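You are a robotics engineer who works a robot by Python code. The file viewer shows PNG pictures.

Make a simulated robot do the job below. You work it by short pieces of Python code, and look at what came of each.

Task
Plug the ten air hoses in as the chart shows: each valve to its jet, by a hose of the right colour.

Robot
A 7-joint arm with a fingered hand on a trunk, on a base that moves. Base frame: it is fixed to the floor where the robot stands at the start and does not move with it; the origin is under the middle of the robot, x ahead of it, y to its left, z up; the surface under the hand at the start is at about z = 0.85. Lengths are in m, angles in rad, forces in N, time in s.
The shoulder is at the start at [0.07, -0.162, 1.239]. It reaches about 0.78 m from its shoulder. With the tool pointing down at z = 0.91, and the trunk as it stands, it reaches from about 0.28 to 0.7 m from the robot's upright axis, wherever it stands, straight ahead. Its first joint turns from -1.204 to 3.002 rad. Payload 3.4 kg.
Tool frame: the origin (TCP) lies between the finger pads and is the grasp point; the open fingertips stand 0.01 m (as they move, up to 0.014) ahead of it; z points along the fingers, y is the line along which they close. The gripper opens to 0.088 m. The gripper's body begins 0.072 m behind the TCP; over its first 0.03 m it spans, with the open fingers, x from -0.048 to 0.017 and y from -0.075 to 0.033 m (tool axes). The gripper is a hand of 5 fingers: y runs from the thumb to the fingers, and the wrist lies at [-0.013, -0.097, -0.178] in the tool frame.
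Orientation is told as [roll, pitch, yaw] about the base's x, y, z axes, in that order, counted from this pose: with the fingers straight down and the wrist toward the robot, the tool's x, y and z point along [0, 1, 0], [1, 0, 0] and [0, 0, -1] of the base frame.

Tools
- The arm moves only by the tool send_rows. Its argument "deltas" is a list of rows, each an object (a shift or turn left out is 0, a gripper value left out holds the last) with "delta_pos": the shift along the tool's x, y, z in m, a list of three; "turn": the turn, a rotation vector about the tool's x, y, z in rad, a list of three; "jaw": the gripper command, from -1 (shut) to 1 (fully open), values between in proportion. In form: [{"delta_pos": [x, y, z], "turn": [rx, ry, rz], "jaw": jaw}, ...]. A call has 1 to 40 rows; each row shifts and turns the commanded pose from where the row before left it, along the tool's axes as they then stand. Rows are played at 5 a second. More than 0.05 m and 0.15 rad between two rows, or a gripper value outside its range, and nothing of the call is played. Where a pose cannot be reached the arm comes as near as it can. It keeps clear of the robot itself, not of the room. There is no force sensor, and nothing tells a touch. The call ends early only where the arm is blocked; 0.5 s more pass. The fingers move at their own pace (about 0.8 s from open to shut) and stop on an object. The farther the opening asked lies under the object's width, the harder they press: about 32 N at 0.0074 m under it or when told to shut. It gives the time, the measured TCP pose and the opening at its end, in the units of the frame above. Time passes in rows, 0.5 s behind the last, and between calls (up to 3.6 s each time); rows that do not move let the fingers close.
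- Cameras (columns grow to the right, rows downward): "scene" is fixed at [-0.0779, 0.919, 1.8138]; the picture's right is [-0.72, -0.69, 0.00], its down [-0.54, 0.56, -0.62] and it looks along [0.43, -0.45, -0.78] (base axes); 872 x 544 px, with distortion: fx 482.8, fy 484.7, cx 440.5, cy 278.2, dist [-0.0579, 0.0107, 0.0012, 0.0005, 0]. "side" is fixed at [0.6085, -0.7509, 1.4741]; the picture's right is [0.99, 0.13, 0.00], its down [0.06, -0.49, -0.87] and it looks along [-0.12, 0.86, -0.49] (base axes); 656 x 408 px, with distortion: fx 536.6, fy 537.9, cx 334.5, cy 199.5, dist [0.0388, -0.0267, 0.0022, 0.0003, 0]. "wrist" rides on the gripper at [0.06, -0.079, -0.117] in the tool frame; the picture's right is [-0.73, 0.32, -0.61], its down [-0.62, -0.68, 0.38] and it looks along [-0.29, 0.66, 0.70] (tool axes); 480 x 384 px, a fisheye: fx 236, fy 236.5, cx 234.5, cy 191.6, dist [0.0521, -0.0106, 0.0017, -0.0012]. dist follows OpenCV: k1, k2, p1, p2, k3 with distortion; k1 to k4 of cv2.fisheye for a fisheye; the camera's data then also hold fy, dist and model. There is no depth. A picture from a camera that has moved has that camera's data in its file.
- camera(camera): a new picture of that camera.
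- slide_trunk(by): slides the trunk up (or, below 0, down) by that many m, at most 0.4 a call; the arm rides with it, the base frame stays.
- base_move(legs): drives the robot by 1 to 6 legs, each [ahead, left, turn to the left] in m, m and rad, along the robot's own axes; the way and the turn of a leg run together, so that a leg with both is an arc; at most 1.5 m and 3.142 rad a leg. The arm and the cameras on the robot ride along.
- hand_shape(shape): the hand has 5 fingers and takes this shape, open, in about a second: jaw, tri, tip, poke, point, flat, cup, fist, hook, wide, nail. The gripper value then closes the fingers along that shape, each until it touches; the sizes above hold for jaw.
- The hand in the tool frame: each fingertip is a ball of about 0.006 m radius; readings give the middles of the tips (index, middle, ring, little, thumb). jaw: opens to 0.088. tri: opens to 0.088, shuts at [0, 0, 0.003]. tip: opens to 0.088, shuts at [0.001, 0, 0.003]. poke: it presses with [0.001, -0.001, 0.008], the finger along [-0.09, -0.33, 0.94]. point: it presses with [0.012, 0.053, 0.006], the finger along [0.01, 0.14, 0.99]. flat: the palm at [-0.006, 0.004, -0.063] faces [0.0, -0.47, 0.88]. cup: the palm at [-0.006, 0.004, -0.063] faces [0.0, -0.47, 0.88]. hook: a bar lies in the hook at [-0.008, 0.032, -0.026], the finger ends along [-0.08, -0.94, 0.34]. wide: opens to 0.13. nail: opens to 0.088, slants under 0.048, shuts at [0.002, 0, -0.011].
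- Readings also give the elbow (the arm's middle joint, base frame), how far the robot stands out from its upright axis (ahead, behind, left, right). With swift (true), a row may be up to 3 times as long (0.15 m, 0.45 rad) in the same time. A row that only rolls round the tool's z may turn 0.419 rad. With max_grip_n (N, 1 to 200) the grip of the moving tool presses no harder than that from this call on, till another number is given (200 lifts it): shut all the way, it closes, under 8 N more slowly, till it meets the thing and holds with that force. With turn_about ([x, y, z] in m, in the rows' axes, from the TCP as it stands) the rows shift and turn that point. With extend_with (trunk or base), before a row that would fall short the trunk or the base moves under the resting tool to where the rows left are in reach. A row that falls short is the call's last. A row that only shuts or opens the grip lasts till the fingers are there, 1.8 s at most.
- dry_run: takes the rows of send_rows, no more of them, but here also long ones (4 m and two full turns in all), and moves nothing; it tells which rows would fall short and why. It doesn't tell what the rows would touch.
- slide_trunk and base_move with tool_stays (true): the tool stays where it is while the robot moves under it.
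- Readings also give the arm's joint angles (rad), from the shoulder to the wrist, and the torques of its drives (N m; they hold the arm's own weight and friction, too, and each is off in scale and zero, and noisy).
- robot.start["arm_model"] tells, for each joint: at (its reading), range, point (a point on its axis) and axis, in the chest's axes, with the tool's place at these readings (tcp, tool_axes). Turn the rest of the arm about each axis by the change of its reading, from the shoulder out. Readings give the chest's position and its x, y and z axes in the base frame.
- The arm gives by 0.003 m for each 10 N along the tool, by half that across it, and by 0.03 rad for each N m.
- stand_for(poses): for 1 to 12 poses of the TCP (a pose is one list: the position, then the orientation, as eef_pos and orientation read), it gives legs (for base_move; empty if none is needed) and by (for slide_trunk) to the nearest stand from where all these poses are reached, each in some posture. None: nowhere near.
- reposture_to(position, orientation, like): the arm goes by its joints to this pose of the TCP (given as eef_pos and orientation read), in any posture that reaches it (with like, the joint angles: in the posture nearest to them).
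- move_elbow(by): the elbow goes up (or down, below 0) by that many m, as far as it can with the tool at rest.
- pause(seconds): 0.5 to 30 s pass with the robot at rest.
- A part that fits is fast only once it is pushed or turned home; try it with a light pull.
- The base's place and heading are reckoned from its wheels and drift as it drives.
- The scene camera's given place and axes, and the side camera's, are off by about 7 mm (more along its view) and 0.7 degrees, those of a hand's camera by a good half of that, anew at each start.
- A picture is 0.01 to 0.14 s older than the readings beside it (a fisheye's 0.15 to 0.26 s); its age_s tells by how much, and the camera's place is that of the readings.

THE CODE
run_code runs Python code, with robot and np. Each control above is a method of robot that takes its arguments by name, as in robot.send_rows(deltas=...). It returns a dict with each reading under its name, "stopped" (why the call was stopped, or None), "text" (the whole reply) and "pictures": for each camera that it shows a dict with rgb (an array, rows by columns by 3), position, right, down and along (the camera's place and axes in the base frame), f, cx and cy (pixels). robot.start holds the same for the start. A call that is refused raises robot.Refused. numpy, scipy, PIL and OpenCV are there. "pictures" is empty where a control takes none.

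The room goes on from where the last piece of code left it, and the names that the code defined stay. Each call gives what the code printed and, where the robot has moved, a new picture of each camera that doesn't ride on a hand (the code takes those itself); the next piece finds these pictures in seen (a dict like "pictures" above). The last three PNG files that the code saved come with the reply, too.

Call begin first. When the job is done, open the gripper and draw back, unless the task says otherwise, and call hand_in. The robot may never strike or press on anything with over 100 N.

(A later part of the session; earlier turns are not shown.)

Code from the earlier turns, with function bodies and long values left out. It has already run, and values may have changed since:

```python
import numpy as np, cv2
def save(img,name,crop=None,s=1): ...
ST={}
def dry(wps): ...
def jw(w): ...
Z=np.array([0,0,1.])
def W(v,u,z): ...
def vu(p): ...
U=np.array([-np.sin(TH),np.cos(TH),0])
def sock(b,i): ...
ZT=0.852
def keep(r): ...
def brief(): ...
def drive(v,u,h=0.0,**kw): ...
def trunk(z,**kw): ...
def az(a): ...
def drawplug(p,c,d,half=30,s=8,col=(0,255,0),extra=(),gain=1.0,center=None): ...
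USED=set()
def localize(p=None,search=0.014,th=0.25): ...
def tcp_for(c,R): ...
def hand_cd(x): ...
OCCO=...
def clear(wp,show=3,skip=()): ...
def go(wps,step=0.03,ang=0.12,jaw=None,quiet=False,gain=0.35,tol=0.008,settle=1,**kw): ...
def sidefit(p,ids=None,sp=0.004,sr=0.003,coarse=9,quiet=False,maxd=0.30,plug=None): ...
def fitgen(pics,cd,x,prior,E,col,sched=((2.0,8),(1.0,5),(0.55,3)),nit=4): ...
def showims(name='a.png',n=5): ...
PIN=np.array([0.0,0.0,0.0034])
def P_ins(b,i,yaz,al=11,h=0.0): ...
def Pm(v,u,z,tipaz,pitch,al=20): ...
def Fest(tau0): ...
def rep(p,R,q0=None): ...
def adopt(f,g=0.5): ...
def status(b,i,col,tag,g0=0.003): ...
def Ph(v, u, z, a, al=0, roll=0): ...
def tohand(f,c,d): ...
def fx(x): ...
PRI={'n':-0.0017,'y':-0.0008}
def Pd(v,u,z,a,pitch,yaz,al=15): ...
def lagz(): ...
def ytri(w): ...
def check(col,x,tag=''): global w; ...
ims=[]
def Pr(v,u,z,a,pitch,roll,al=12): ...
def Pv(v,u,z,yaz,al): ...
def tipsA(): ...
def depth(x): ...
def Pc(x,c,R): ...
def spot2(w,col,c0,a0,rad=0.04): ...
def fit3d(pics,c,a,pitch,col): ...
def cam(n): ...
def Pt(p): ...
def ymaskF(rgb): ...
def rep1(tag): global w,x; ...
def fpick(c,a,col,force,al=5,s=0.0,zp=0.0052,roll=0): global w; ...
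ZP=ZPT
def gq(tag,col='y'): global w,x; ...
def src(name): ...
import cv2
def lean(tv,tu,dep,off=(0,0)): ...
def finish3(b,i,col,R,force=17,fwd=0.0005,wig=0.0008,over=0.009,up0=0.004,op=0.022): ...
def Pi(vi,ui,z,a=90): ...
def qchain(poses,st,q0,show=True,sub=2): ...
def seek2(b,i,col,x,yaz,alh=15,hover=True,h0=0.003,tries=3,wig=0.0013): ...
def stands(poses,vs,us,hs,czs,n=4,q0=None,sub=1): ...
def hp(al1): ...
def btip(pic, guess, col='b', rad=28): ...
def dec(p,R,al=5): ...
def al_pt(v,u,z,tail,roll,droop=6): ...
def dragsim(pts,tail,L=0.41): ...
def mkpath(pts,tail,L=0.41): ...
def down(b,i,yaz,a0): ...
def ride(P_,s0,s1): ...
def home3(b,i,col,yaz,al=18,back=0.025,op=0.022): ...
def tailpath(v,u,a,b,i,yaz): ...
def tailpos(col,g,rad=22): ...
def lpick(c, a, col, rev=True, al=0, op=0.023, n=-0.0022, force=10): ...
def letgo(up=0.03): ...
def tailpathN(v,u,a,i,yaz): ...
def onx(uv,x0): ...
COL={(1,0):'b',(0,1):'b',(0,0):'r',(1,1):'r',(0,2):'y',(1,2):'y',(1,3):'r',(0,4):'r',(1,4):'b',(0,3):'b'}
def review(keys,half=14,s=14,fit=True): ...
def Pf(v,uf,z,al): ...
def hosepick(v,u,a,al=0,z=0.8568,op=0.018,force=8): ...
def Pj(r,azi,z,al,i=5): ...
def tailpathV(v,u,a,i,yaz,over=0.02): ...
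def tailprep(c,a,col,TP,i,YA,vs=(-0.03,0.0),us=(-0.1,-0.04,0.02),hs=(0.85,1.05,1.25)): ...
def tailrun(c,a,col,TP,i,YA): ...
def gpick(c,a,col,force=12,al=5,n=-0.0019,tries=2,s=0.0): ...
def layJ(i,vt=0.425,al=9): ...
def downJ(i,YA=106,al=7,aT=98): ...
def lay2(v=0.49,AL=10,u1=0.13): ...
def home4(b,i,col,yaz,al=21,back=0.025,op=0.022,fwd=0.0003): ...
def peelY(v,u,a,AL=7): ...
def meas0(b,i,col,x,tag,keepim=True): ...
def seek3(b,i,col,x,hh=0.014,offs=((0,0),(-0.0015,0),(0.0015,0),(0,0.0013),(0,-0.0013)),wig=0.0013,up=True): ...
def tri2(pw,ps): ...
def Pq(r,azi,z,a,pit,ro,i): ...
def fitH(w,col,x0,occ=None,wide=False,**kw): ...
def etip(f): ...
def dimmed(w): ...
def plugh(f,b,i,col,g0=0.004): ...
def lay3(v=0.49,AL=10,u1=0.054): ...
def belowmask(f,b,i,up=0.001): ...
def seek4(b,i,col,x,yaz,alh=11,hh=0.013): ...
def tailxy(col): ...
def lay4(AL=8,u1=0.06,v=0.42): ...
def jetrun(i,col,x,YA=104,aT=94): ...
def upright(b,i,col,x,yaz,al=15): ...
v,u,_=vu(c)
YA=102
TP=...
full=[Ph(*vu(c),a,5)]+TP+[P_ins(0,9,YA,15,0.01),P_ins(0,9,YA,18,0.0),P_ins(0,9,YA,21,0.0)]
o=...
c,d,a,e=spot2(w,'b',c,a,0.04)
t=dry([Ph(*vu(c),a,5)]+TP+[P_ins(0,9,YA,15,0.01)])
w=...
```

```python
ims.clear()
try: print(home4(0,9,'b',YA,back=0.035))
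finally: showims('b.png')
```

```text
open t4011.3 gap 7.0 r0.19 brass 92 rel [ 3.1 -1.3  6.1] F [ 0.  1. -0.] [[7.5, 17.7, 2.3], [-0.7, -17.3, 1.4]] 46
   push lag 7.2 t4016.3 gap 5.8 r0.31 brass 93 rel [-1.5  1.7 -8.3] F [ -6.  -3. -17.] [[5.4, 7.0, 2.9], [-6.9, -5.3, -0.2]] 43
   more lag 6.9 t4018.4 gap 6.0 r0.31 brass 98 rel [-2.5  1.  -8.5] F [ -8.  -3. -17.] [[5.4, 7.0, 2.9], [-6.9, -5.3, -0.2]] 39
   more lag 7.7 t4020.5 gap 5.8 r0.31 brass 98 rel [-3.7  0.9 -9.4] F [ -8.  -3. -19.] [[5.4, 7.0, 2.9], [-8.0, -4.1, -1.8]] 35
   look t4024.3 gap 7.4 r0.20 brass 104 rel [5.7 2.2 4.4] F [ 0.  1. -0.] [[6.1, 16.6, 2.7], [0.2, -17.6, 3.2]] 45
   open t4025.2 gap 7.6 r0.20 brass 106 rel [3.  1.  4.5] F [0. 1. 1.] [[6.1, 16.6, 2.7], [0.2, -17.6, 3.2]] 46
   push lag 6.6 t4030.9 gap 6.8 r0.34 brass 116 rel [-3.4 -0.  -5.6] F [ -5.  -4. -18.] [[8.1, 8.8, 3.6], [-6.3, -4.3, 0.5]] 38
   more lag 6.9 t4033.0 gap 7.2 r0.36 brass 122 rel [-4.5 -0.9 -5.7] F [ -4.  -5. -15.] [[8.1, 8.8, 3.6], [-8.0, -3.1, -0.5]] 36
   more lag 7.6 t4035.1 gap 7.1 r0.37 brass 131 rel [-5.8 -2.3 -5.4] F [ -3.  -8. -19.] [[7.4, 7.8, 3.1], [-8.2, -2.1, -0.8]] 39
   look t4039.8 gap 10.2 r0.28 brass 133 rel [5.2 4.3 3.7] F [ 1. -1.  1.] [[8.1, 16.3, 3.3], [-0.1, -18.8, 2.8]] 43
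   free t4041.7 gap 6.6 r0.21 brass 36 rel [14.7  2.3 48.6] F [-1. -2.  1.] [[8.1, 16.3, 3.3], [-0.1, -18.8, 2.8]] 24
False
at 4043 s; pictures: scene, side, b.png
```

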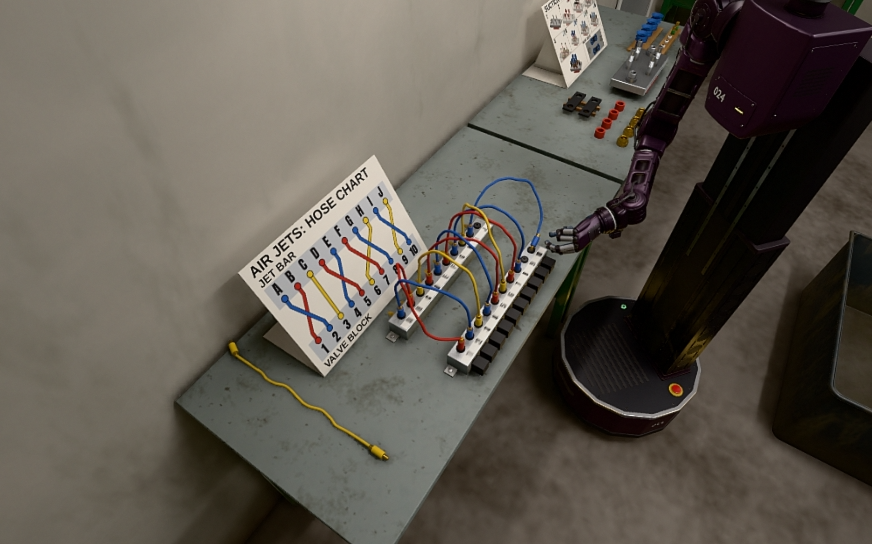

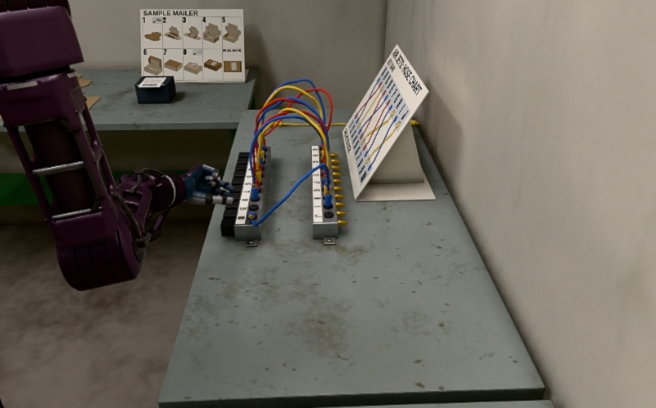

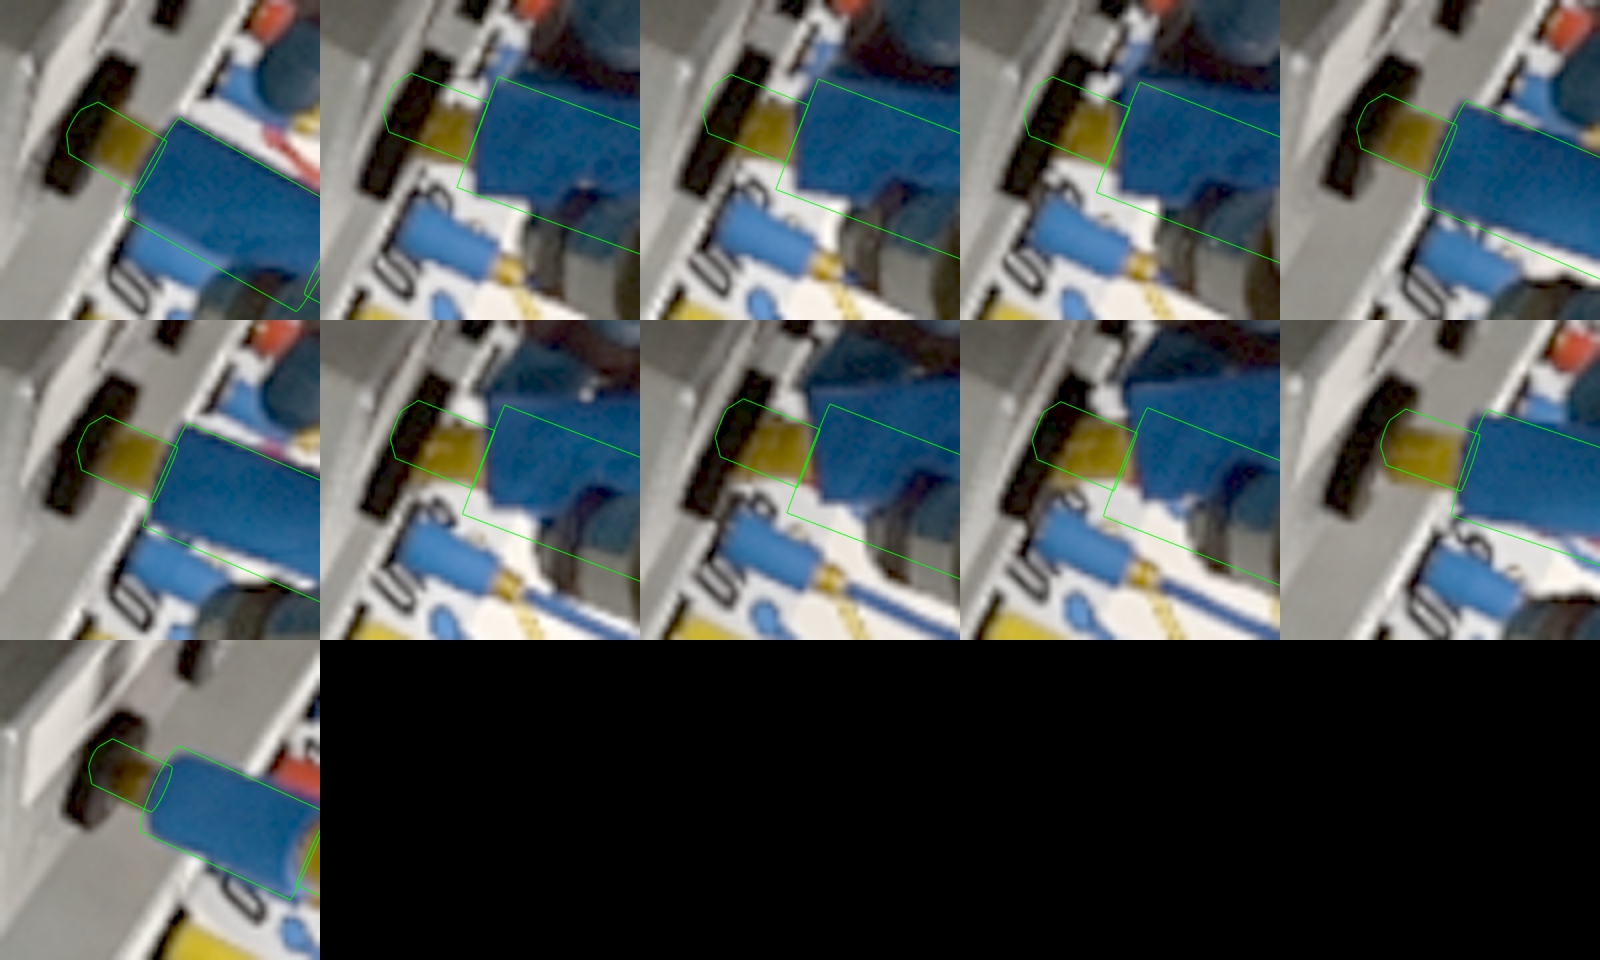

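```python
w=cam('wrist'); sd=cam('side'); sc=cam('scene'); print(brief())
save(w['rgb'],'a.png',None,2)
save(np.hstack([cv2.resize(sd['rgb'][150:260,210:350],None,fx=6,fy=6,interpolation=cv2.INTER_CUBIC),cv2.resize(sc['rgb'][170:280,470:580],None,fx=6,fy=6,interpolation=cv2.INTER_CUBIC)]),'b.png')
```

```text
t4042 vuz[0.3009, 0.1079, 0.9468] w0.0199 q[-0.02, 0.2, -0.87, 1.62, -1.16, -0.83, 0.12] elb[0.2, -0.27, 1.08] base[-0.008, -0.201, 0.854] cz1.389
at 4045 s; pictures: a.png, b.png
```

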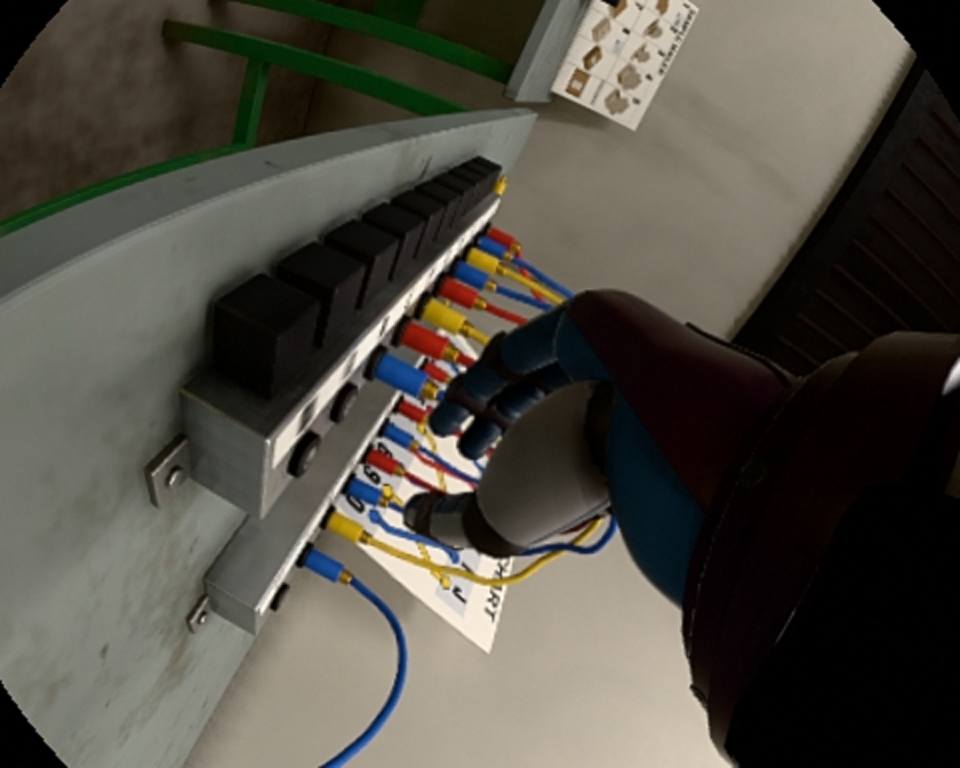

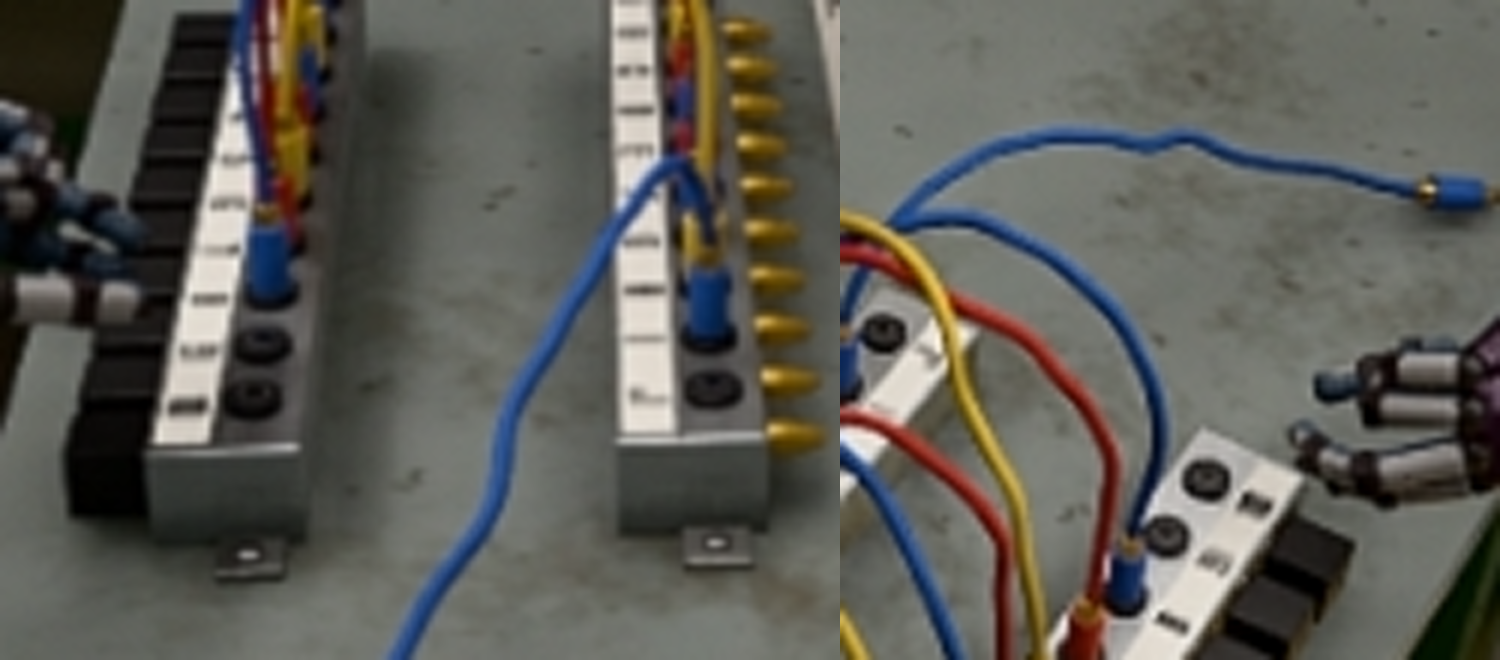

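```python
USED.discard((0,9)); COL.pop((0,9),None)
go([Pv(0.29,0.09,1.0,104,30),Pv(0.34,0.03,1.08,105,40)],step=0.02,quiet=True,settle=3)
sc=cam('scene'); sd=cam('side'); tl=tailxy('b'); print(tl)
c,_,a,pit=fit3d([sc,sd],W(tl[0]+0.004,tl[1]+0.006,ZP),225,0,'b'); c=W(*vu(c)[:2],ZP); v,u,_=vu(c); s=vu(sock(0,9))
TP=[Pm(v+0.012,u+0.02,0.905,(a+236)/2,42,5),Pd(v+0.015,u+0.07,0.97,232,68,138,7),Pd(0.34,(u+0.07+s[1]-0.02)/2,0.995,216,68,122,7),Pd(0.338,s[1]-0.02,0.995,200,70,YA+6,7),Pd(0.338,s[1]+0.02,0.985,184,72,YA,7)]
full=[Ph(*vu(c),a,5)]+TP+[P_ins(0,9,YA,15,0.01),P_ins(0,9,YA,18,0.0),P_ins(0,9,YA,21,0.0)]; clear(full,4)
o=stands(full,(-0.1,-0.07,-0.04),(-0.2,-0.14,-0.08),(0.6,0.7,0.85),[1.44],q0=[0.6,1.0,-1.7,1.0,-0.8,0.9,0.6],n=4)
```

```text
[ 0.3305 -0.1404]
fit3d [ 0.3348 -0.1406  0.863 ] [219.4  21.5] r0.12
clear [('vsock', 14, 'idip', '35/36'), ('valve', 15, 'idip', '35/36'), ('table', 15, 'thip', '0/36'), ('coil', 20, 'ipip', '35/36')]
[-0.07 -0.14  0.6   1.44] [0.62, 0.97, 0.93, 0.71, 0.82, 0.6, 0.57, 0.58, 0.6] [ 0.7  0.8 -1.7  1.  -0.8  0.8  1.1] [ 0.2  0.2 -1.   1.1 -1.6 -0.6  0.8]
[-0.04 -0.14  0.7   1.44] [0.76, 0.98, 0.79, 0.61, 0.73, 0.58, 0.59, 0.61, 0.63] [ 0.6  0.9 -1.6  1.2 -0.9  0.7  1.2] [ 0.1  0.2 -0.9  1.2 -1.6 -0.6  0.7]
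[-0.07 -0.2   0.85  1.44] [0.74, 1.03, 0.81, 0.69, 0.76, 0.58, 0.57, 0.58, 0.61] [ 0.6  0.9 -1.6  1.1 -0.7  0.7  1.1] [ 0.2  0.2 -0.9  1.  -1.5 -0.6  0.8]
[-0.04 -0.14  0.6   1.44] [0.71, 1.0, 0.84, 0.64, 0.78, 0.6, 0.56, 0.57, 0.59] [ 0.6  0.8 -1.6  1.1 -0.9  0.7  1.2] [ 0.2  0.2 -1.   1.1 -1.6 -0.6  0.7]
at 4047 s; pictures: scene, side
```

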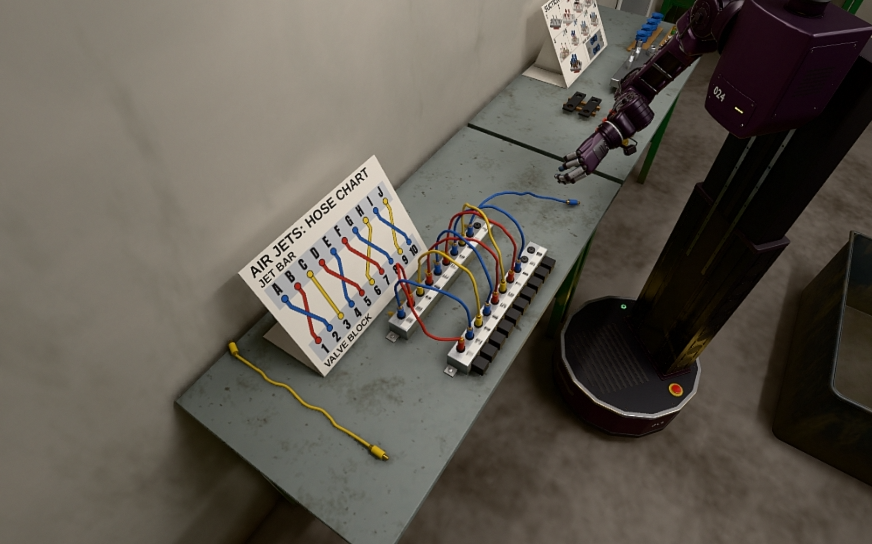

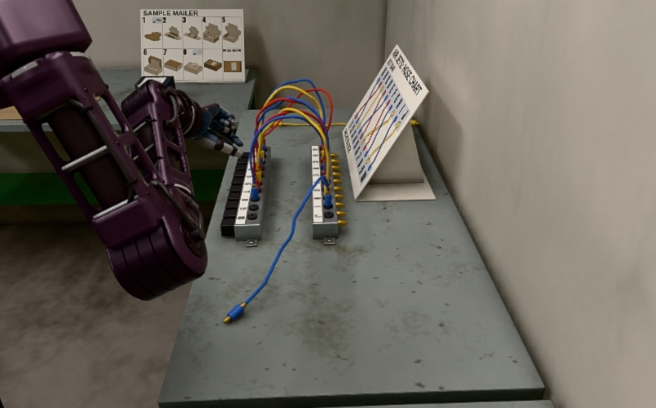

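```python
open('lib77.py','w').write('''
def fitpitch(w,c,a,pit,col,sp=3.0):
    def zc(p): return ZT+max(0.0245*np.sin(p)+0.0034*np.cos(p),0.013*np.sin(p)+0.0075*np.cos(p))
    def cd(x): return W(x[0],x[1],zc(abs(x[3]))),az(np.degrees(x[2]))*np.cos(x[3])-Z*np.sin(x[3])
    x0=np.r_[vu(c)[:2],np.radians([a,pit])]; q=dict(w); q['occ']=OCCO
    x,e=fitgen([q],cd,x0,lambda x:(x-x0)/[0.02,0.02,1,np.radians(sp)],[5e-5,5e-5,3e-3,3e-3],col,((4,16),(2.5,10),(1.3,6),(0.55,3)),nit=6)
    c,d=cd(x); print('   fitpitch',vu(c).round(4),np.degrees(x[2:]).round(1),'r%.2f'%e); return c,d,np.degrees(x[2]),np.degrees(x[3]),e
''')
exec(compile(open('lib77.py').read(),'/workdir/runs/start0/lib77.py','exec'))
ims.clear()
trunk(1.44); drive(-0.06,-0.16,0.72,tool_stays=True)
rep(*Ph(v+0.01,u-0.0,1.02,a-10,5),q0=[0.8,1.2,-1.7,1.6,-1.0,0.8,1.5])
go([Pr(v+0.012,u+0.012,0.91,a,pit,0,5)],quiet=True,settle=3,jaw=jw(0.027))
w=cam('wrist'); c,d,a,pit,e=fitpitch(w,c,a,pit,'b'); ims.append(drawplug(w,c,d,40,4,gain=1.4))
t=dry([Pr(*vu(c),a,pit,0,5)]+TP+[P_ins(0,9,YA,15,0.01)]); print(t.split('fingertips')[0]); save(w['rgb'],'a.png',None,1.5); showims('b.png')
```

```text
trunk t4048 vuz[0.336, 0.0288, 1.1336] w0.0199 q[0.01, 0.59, -0.7, 2.43, -0.23, -1.23, -0.32] elb[0.29, -0.34, 1.17] base[-0.008, -0.202, 0.854] cz1.442 
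drive t4050 vuz[0.3327, 0.0311, 1.134] w0.0199 q[0.08, 0.73, -0.66, 2.38, -0.02, -1.06, -0.35] elb[0.25, -0.35, 1.2] base[-0.065, -0.161, 0.733] cz1.441 
like [ 0.82  1.31 -1.57  1.78 -1.1   0.64  1.77] 0.73
repost t4053 vuz[0.3453, -0.1398, 1.023] w0.0199 q[0.79, 1.31, -1.54, 1.81, -1.14, 0.64, 1.82] elb[0.35, -0.4, 1.37] base[-0.065, -0.162, 0.734] cz1.439 
   fitpitch [ 0.3334 -0.1432  0.8616] [222.2  18.7] r0.09
every row is in reach
at 4055 s; pictures: scene, side, a.png, b.png
```

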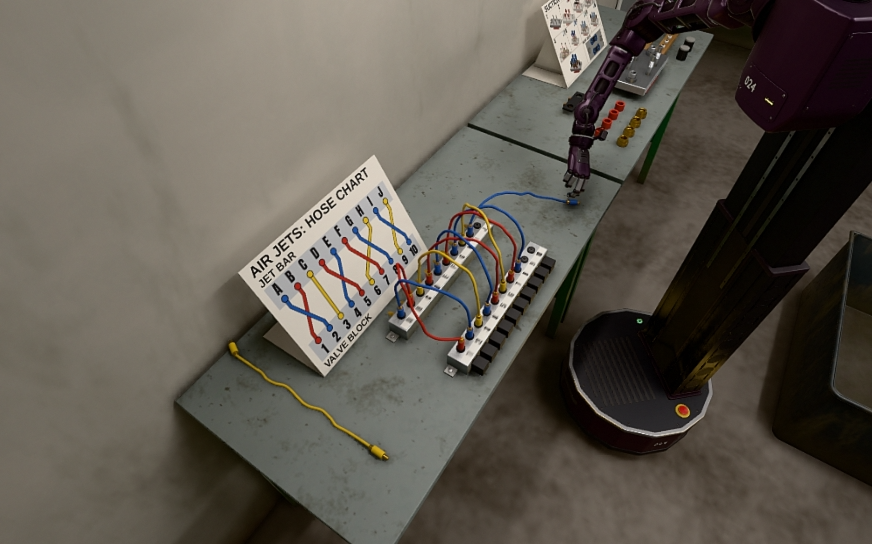

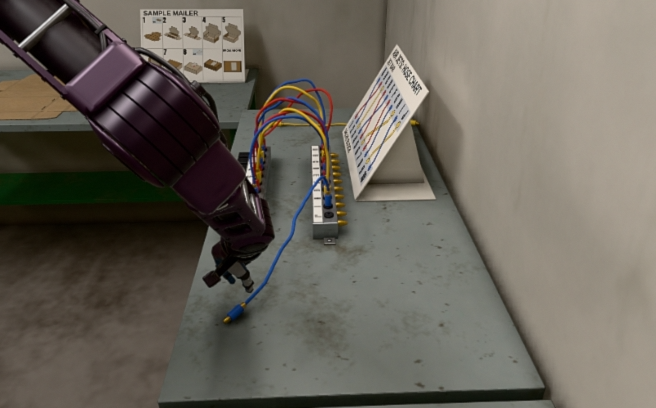

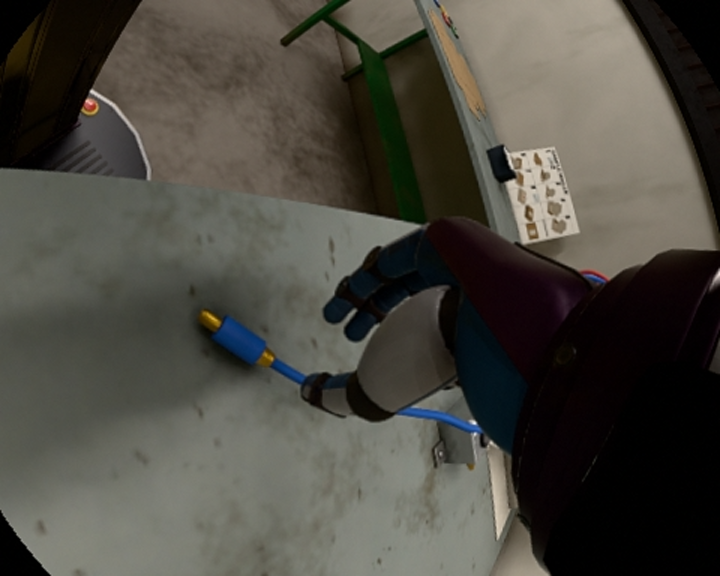

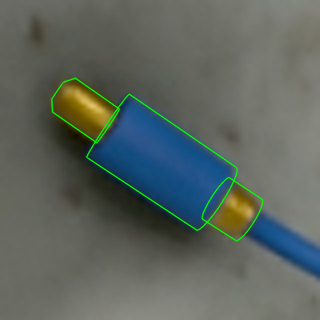

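```python
open('lib78.py','w').write('''
def ppick(c,a,pit,col,s=0.001,n=-0.002,al=5,force=12):
    global w
    def G(c,a,pit,h):
        R=Pr(0,0,0,a,pit,0,al)[1]; d=az(a)*np.cos(np.radians(pit))-Z*np.sin(np.radians(pit)); nn=np.cross(d,R[:,1]); nn*=np.sign(nn[2]); return (tcp_for(c-s*d+h*nn,R),R)
    go([G(c,a,pit,0.02),G(c,a,pit,0.009)],step=0.01,jaw=jw(0.0235),quiet=True,settle=2)
    w=cam('wrist'); c,d,a,pit,e=fitpitch(w,c,a,pit,col,2.0); assert e<0.19
    go([G(c,a,pit,n+0.0003)],step=0.004,gain=0,quiet=True,settle=3)
    for k in range(4):
        w=cam('wrist'); c1,d1,a1,p1,e1=fitpitch(w,c,a,pit,col,1.5); xp=tohand(w,c1,d1); print('   down',fx(xp))
        assert e1<0.19 and np.linalg.norm(c1-c)<0.006
        if k==3 or (-0.0007<xp[1]-n<0.0004 and abs(xp[2]-0.0003)<0.002 and abs(xp[0]-s)<0.0016): break
        dd=G(c1,a1,p1,n)[0]+G(c1,a1,p1,n)[1]@PIN-(w['tp']+w['tR']@PIN); dd[2]=max(dd[2],-0.001)
        go([(ST['p']+0.75*dd,ST['R'])],step=0.004,gain=0,quiet=True,settle=3); c,a,pit=c1,a1,p1
    keep(robot.send_rows(deltas=[{'jaw':-1},{'jaw':-1},{},{}],max_grip_n=5)); w=cam('wrist'); yt=ytri(w)/1000+0.0007
    PRI['n'],PRI['y'],PRI['be'],PRI['al']=xp[1],yt,-0.03,xp[3]
    go([(ST['p']+0.004*Z,ST['R']),(ST['p']+0.016*Z,ST['R'])],step=0.006,max_grip_n=force,quiet=True,settle=3,gain=0)
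    x=check(col,np.array([xp[0],xp[1],yt,xp[3],-0.03]),'lifted'); PRI['al']=x[3]; PRI['be']=0.7*x[4]; print('   depth',depth(x),tipsA()[[0,1,4]].tolist()); return x
def pushheld(b,i,col,x,force=18,over=0.006):
    R=ST['R']; zh=R[:,2]*[1,1,0]; zh/=np.linalg.norm(zh); p0=ST['p'].copy(); ST['tau0']=np.array(ST['r']['joint torques']); l0=lagz()
    g,f,good,rel=status(b,i,col,'start',0.007); D=max(g,0)+over; n=int(np.ceil(D/0.0018))
    go([(p0-D*k/n*Z+(0.0008*az(135*k) if 1<k<n else 0),R) for k in range(0,n+1)],step=0.004,quiet=True,gain=0,max_grip_n=force,settle=3); g,f,good,rel=status(b,i,col,'push lag %.1f'%((lagz()-l0)*1000),0.001)
    for k in range(2):
        if g<0.0016 or Fest(ST['tau0'])[2]<-24 or rel[0]<-0.0065 or abs(rel[2])>0.006: break
        p1=ST['p']; yv=R[:,1]; go([(p1+o*yv+f_*zh-dz*Z,R) for o,f_,dz in ((-0.003,0,0),(-0.003,0,0),(0,0.002,0.0005),(0.003,0,0.0005),(0.003,0,0.0005),(0,-0.002,0.001),(0,0,0.001))],step=0.005,quiet=True,gain=0,settle=3); g,f,good,rel=status(b,i,col,'more lag %.1f'%((lagz()-l0)*1000),0.001)
    go([(ST['p']+(max(lagz()-l0,0)+0.0005)*Z,R)],step=0.004,quiet=True,gain=0,settle=1,max_grip_n=12); return g
''')
exec(compile(open('lib78.py').read(),'/workdir/runs/start0/lib78.py','exec'))
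ims.clear()
try: x=ppick(c,a,pit,'b')
finally: showims('b.png')
```

```text
fitpitch [ 0.3338 -0.1439  0.8613] [221.9  17.2] r0.10
   fitpitch [ 0.3335 -0.1442  0.8613] [222.3  17. ] r0.09
   down [ 1.3 -1.5  0.1] [ 4.8 -0.5]
   fitpitch [ 0.3337 -0.143   0.8613] [222.2  16.9] r0.08
   down [ 0.5 -1.8  0.3] [ 4.6 -0.3]
   lifted [ 0.6 -2.1 -0.6] [ 2.8 -1.4] r0.12 ty -1.1 w 0.0091
   depth [0.6 2.  0.5] [[7.9, 9.9, 2.5], [-7.7, 9.8, 3.1], [-0.2, -12.1, 2.0]]
at 4062 s; pictures: scene, side, b.png
```

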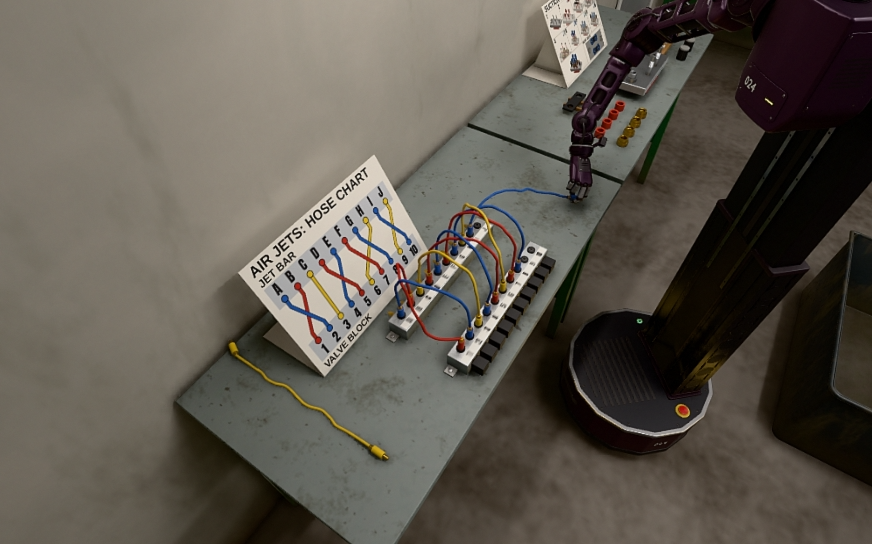

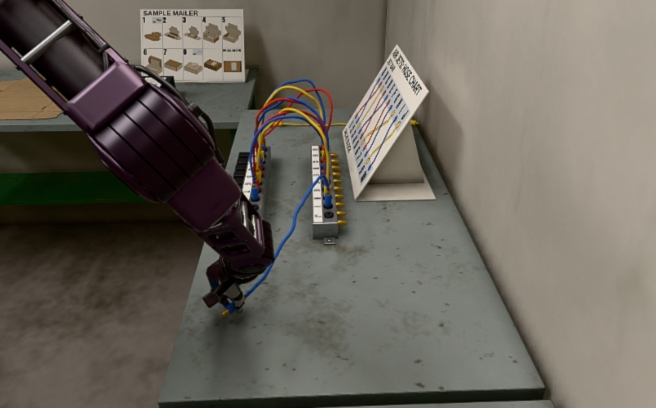

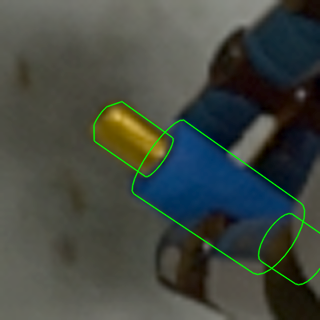

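```python
ims.clear()
try:
    go(TP[:2],step=0.02,ang=0.09,quiet=True,settle=2); x=check('b',x,'p2'); assert ST['he']<0.27
    go(TP[2:4],step=0.018,ang=0.09,quiet=True,settle=2); x=check('b',x,'p4'); assert ST['he']<0.27 and x[3]>np.radians(-6)
    go(TP[4:],step=0.012,ang=0.09,quiet=True,settle=3); x=check('b',x,'over'); assert ST['he']<0.27 and x[3]>np.radians(-8)
    f=sidefit(w,coarse=8,plug=hand_cd(x),maxd=0.28)
    if f['fit'][1]>25: adopt(f,0.9)
    ok,x=seek4(0,9,'b',x,YA,alh=12); print(ok)
    if ok: d,x=upright(0,9,'b',x,YA,16); print(d)
finally: showims('b.png')
```

```text
p2 [-0.1 -2.5 -0.4] [ 4.9 -0.4] r0.14 ty -1.1 w 0.0092
   p4 [-0.9 -1.6 -0.5] [ 7.3 -0.2] r0.14 ty -1.2 w 0.0095
   over [-0.9 -1.6 -0.4] [4.9 0.8] r0.14 ty -1.4 w 0.0097
sidefit n 64 good 58 shift [-0.1 -0.3 -0.3] rot [-0.3 -0.4  2.8] sd [0.8 0.7 0.5] bias 0.16
   high [-0.9 -1.7 -0.4] [3.8 0.8] r0.15 ray -0.8 side -1.5 z 14.3 tilt [-8. -2.] 49 [ 0.5  0.  -0.4]
   low [-1.2 -1.7 -0.4] [ 9.6 -0.1] r0.14 ray 0.4 side -0.4 z 1.5 tilt [-2. -1.] F [ 1.  0. -0.]
   in [-2.  -2.3 -0.2] [10.7 -0.2] r0.16 ray 0.6 side -0.5 z -1.2 tilt [-1. -1.] F [ 0. -0. -3.]
   in [-2.  -2.  -0.3] [8.1 0.3] r0.14 ray 0.7 side -0.9 z -2.6 tilt [-4. -1.] F [ 1. -0. -4.]
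   in [-2.7 -2.  -0.4] [10.4 -0.9] r0.17 ray 1.2 side -0.8 z -2.4 tilt [-1. -2.] F [ 0. -1. -6.]
True
   upright [-1.6 -0.8 -0.8] [16.4 -0.6] r0.20 ray 0.7 side -0.1 z -4.8 tilt [1. 1.] F [ 0.  0. -6.]
-0.004782813726464384
at 4081 s; pictures: scene, side, b.png
```

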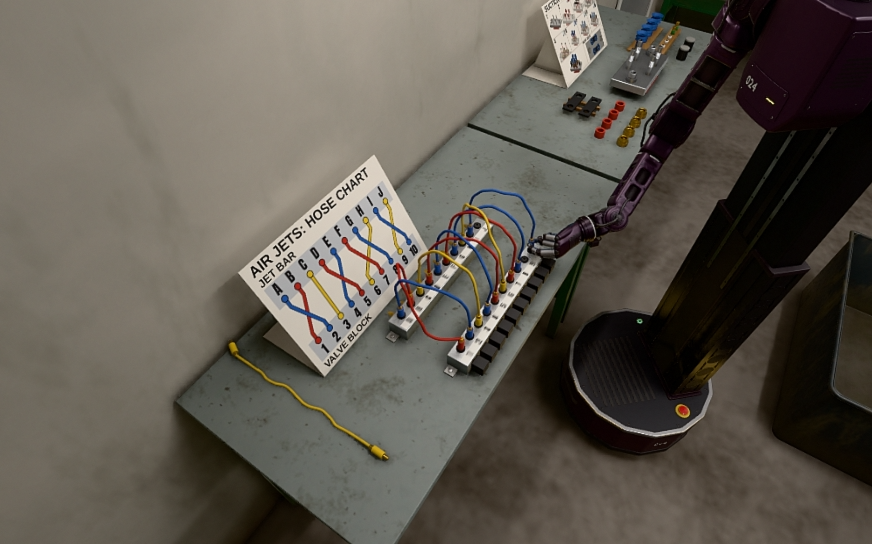

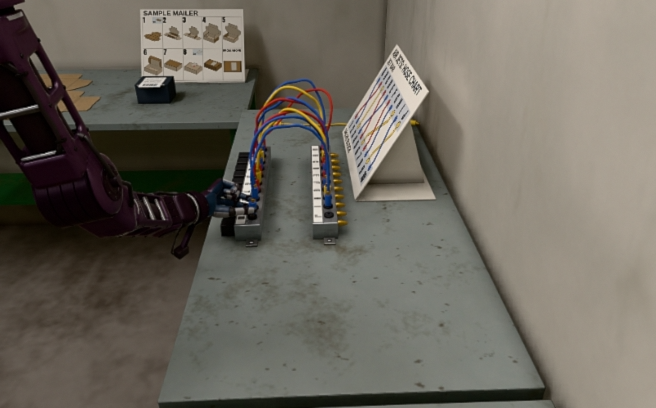

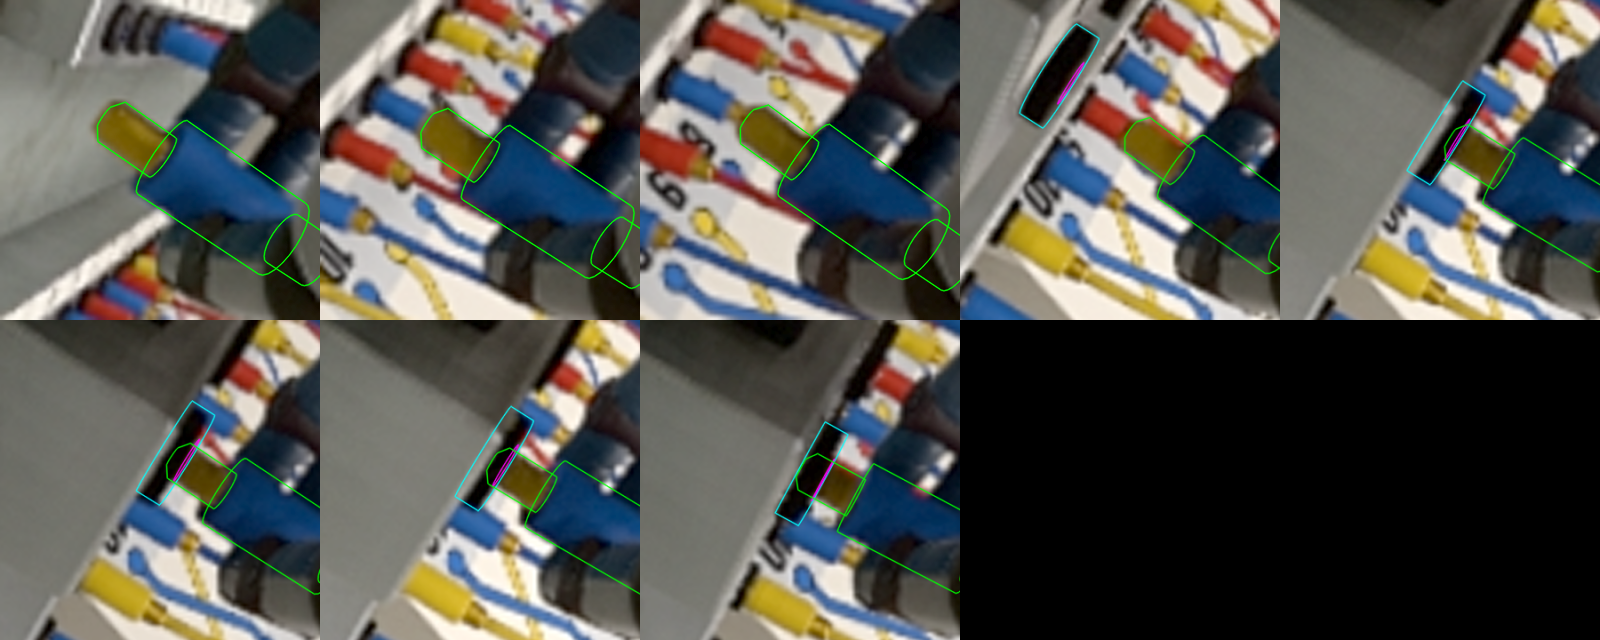

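```python
ims.clear()
try: g=pushheld(0,9,'b',x); print(g)
finally: showims('b.png')
```

```text
start t4080.7 gap 7.9 r0.21 brass 103 rel [-0.7 -1.7 -2.4] F [0. 0. 0.] [[7.2, 9.3, 3.5], [-0.9, -13.5, 3.6]] 27
   push lag 5.9 t4083.2 gap 5.7 r0.21 brass 69 rel [-7.9 -1.8 -2.3] F [ 2.  2. -9.] [[7.1, 7.9, 2.7], [-7.4, -11.8, 2.2]] 0
0.005669221343081566
at 4084 s; pictures: scene, side, b.png
```

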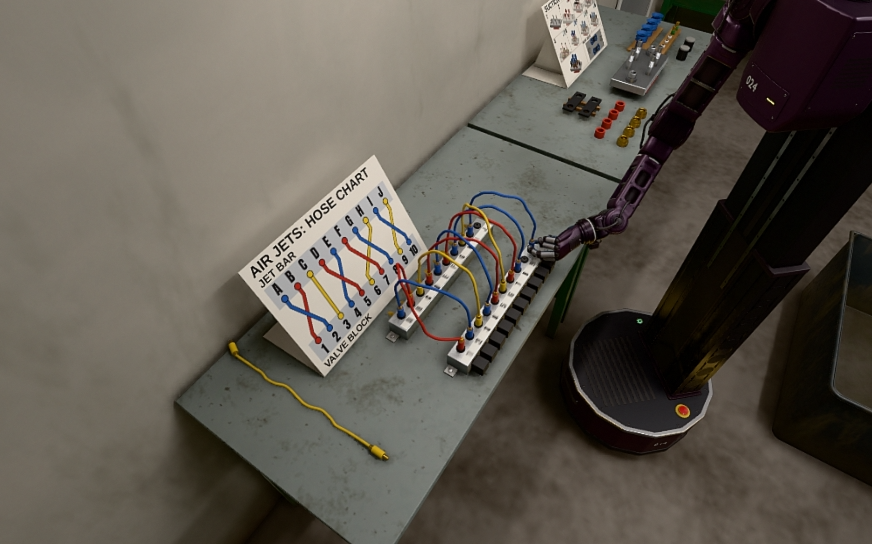

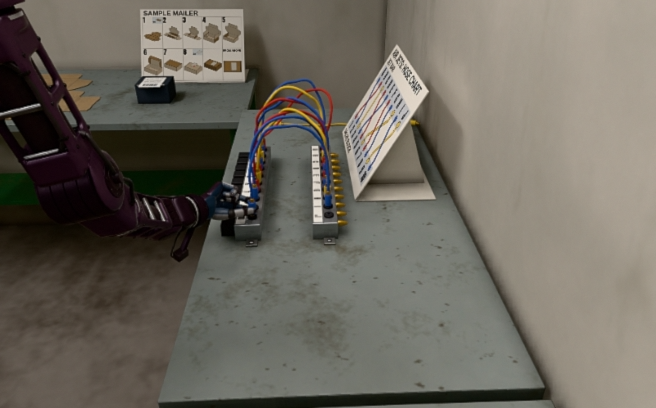

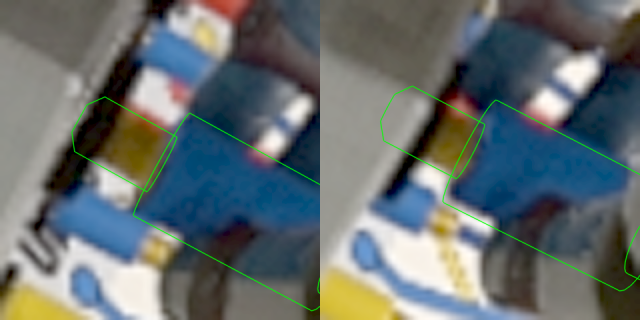

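```python
ims.clear(); R=ST['R']
try:
    keep(robot.send_rows(deltas=[{'jaw':jw(v_)} for v_ in (0.012,0.015,0.018)]+[{}]))
    w=cam('wrist'); pin=w['tp']+w['tR']@PIN; print('pinch rel socket',(vu(pin-sock(0,9))*1000).round(1))
    dz=(sock(0,9)[2]+0.0057+0.013+0.0035)-pin[2]; go([(ST['p']+dz*Z,R)],step=0.004,quiet=True,gain=0,settle=3)
    g,f,good,rel=status(0,9,'b','open',0.0057); print((vu(f['tp']+f['tR']@PIN-sock(0,9))*1000).round(1),(vu(ST['mp']+ST['mR']@PIN-sock(0,9))*1000).round(1))
    assert g<0.0075
    keep(robot.send_rows(deltas=[{'jaw':-1},{'jaw':-1},{}],max_grip_n=8))
    g=pushheld(0,9,'b',x,over=0.008); print(g)
finally: showims('b.png')
```

```text
pinch rel socket [ 1.4  1.2 11.7]
   open t4087.4 gap 5.9 r0.22 brass 82 rel [ 2.3 -1.7 -1.2] F [ 1. -0.  4.] [[7.1, 15.2, 2.1], [0.0, -15.3, 2.6]] 38
[ 1.7  1.7 20.8] [ 2.   2.4 21.4]
   start t4088.8 gap 6.0 r0.19 brass 80 rel [ 2.2 -0.7 -1.9] F [0. 0. 0.] [[6.9, 10.1, 2.4], [-0.1, -13.6, 1.1]] 33
   push lag 6.8 t4091.6 gap 5.3 r0.21 brass 53 rel [-3.7  0.4 -3.5] F [ -3.   0. -15.] [[6.8, 9.3, 3.0], [-4.7, -11.4, 2.0]] 26
   more lag 5.0 t4093.8 gap 0.6 r0.18 brass 0 rel [-2.4 -0.4 -4.5] F [ -2.  -0. -11.] [[7.5, 8.4, 3.4], [-1.6, -11.7, 1.8]] 0
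0.0006174746880047146
at 4095 s; pictures: scene, side, b.png
```

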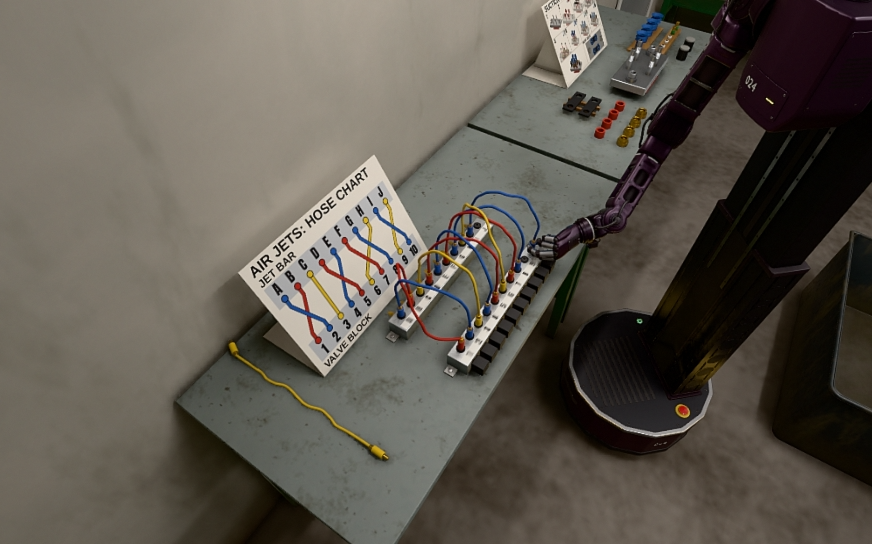

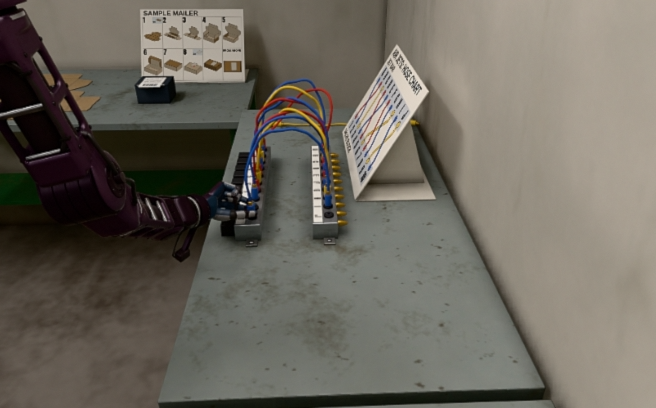

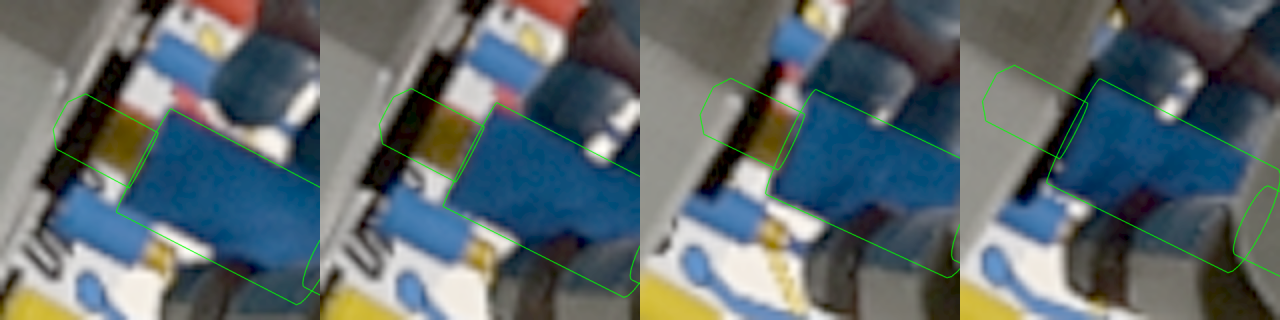

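```python
print(ST['p'], vu(ST['p']), dec(ST['p'],ST['R']))
p0=ST['p'].copy(); Rr=ST['R'].copy()
go([(ST['p']+0.005*Z,ST['R'])],step=0.003,gain=0,settle=3)
print(status(0,9,'b','pull',0.001))
go([(ST['p']-0.004*Z,ST['R'])],step=0.003,gain=0,settle=2)
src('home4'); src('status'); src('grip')
```

```text
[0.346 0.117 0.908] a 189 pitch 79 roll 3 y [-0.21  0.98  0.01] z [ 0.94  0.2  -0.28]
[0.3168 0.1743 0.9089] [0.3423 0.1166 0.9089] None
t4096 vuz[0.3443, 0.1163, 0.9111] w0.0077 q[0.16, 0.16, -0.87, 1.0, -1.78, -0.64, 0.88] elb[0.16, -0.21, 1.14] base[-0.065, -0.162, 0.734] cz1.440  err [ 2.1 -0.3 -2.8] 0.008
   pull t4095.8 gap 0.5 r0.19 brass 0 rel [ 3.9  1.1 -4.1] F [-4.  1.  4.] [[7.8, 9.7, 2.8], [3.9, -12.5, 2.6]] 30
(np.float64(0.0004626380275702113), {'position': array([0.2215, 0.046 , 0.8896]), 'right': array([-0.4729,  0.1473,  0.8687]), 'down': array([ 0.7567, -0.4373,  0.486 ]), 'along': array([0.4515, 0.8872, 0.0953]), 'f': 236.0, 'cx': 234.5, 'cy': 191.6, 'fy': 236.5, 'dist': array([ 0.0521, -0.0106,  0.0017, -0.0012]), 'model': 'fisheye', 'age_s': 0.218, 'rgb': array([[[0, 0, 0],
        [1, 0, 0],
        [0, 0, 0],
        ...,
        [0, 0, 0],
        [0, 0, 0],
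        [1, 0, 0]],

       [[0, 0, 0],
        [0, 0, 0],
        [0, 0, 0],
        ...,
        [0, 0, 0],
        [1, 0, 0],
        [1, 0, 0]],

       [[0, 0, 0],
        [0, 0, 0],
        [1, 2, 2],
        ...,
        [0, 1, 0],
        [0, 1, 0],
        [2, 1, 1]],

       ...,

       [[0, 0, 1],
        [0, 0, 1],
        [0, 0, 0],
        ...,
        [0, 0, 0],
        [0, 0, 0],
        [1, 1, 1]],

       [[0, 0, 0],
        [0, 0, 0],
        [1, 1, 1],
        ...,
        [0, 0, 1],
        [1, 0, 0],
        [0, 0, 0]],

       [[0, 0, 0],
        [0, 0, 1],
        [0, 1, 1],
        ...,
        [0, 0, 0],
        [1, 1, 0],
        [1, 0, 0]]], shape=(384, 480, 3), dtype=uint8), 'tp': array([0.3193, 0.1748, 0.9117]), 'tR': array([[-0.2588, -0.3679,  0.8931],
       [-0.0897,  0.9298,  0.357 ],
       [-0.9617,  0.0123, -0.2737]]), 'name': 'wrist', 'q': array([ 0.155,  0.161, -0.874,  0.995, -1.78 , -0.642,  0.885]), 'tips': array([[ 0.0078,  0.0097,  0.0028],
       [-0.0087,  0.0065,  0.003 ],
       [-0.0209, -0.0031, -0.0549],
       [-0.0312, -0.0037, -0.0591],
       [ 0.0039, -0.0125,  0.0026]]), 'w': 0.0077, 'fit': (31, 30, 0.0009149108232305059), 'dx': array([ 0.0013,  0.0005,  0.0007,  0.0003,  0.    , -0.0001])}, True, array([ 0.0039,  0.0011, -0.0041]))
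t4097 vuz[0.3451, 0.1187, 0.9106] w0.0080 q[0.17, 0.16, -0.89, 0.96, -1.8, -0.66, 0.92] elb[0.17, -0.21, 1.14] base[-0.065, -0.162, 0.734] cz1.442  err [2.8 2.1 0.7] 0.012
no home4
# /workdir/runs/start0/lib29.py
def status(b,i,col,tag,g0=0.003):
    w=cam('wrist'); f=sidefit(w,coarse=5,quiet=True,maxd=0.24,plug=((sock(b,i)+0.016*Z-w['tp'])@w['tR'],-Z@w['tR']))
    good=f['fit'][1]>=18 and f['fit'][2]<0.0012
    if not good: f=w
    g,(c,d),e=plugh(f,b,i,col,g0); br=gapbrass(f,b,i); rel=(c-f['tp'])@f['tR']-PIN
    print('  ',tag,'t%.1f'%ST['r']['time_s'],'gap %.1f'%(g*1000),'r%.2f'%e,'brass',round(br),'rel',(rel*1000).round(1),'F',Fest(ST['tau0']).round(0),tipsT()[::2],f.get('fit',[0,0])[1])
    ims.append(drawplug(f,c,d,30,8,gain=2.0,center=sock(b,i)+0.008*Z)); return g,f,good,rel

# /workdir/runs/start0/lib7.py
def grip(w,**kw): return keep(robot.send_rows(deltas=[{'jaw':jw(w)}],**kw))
at 4097 s; pictures: scene, side
```

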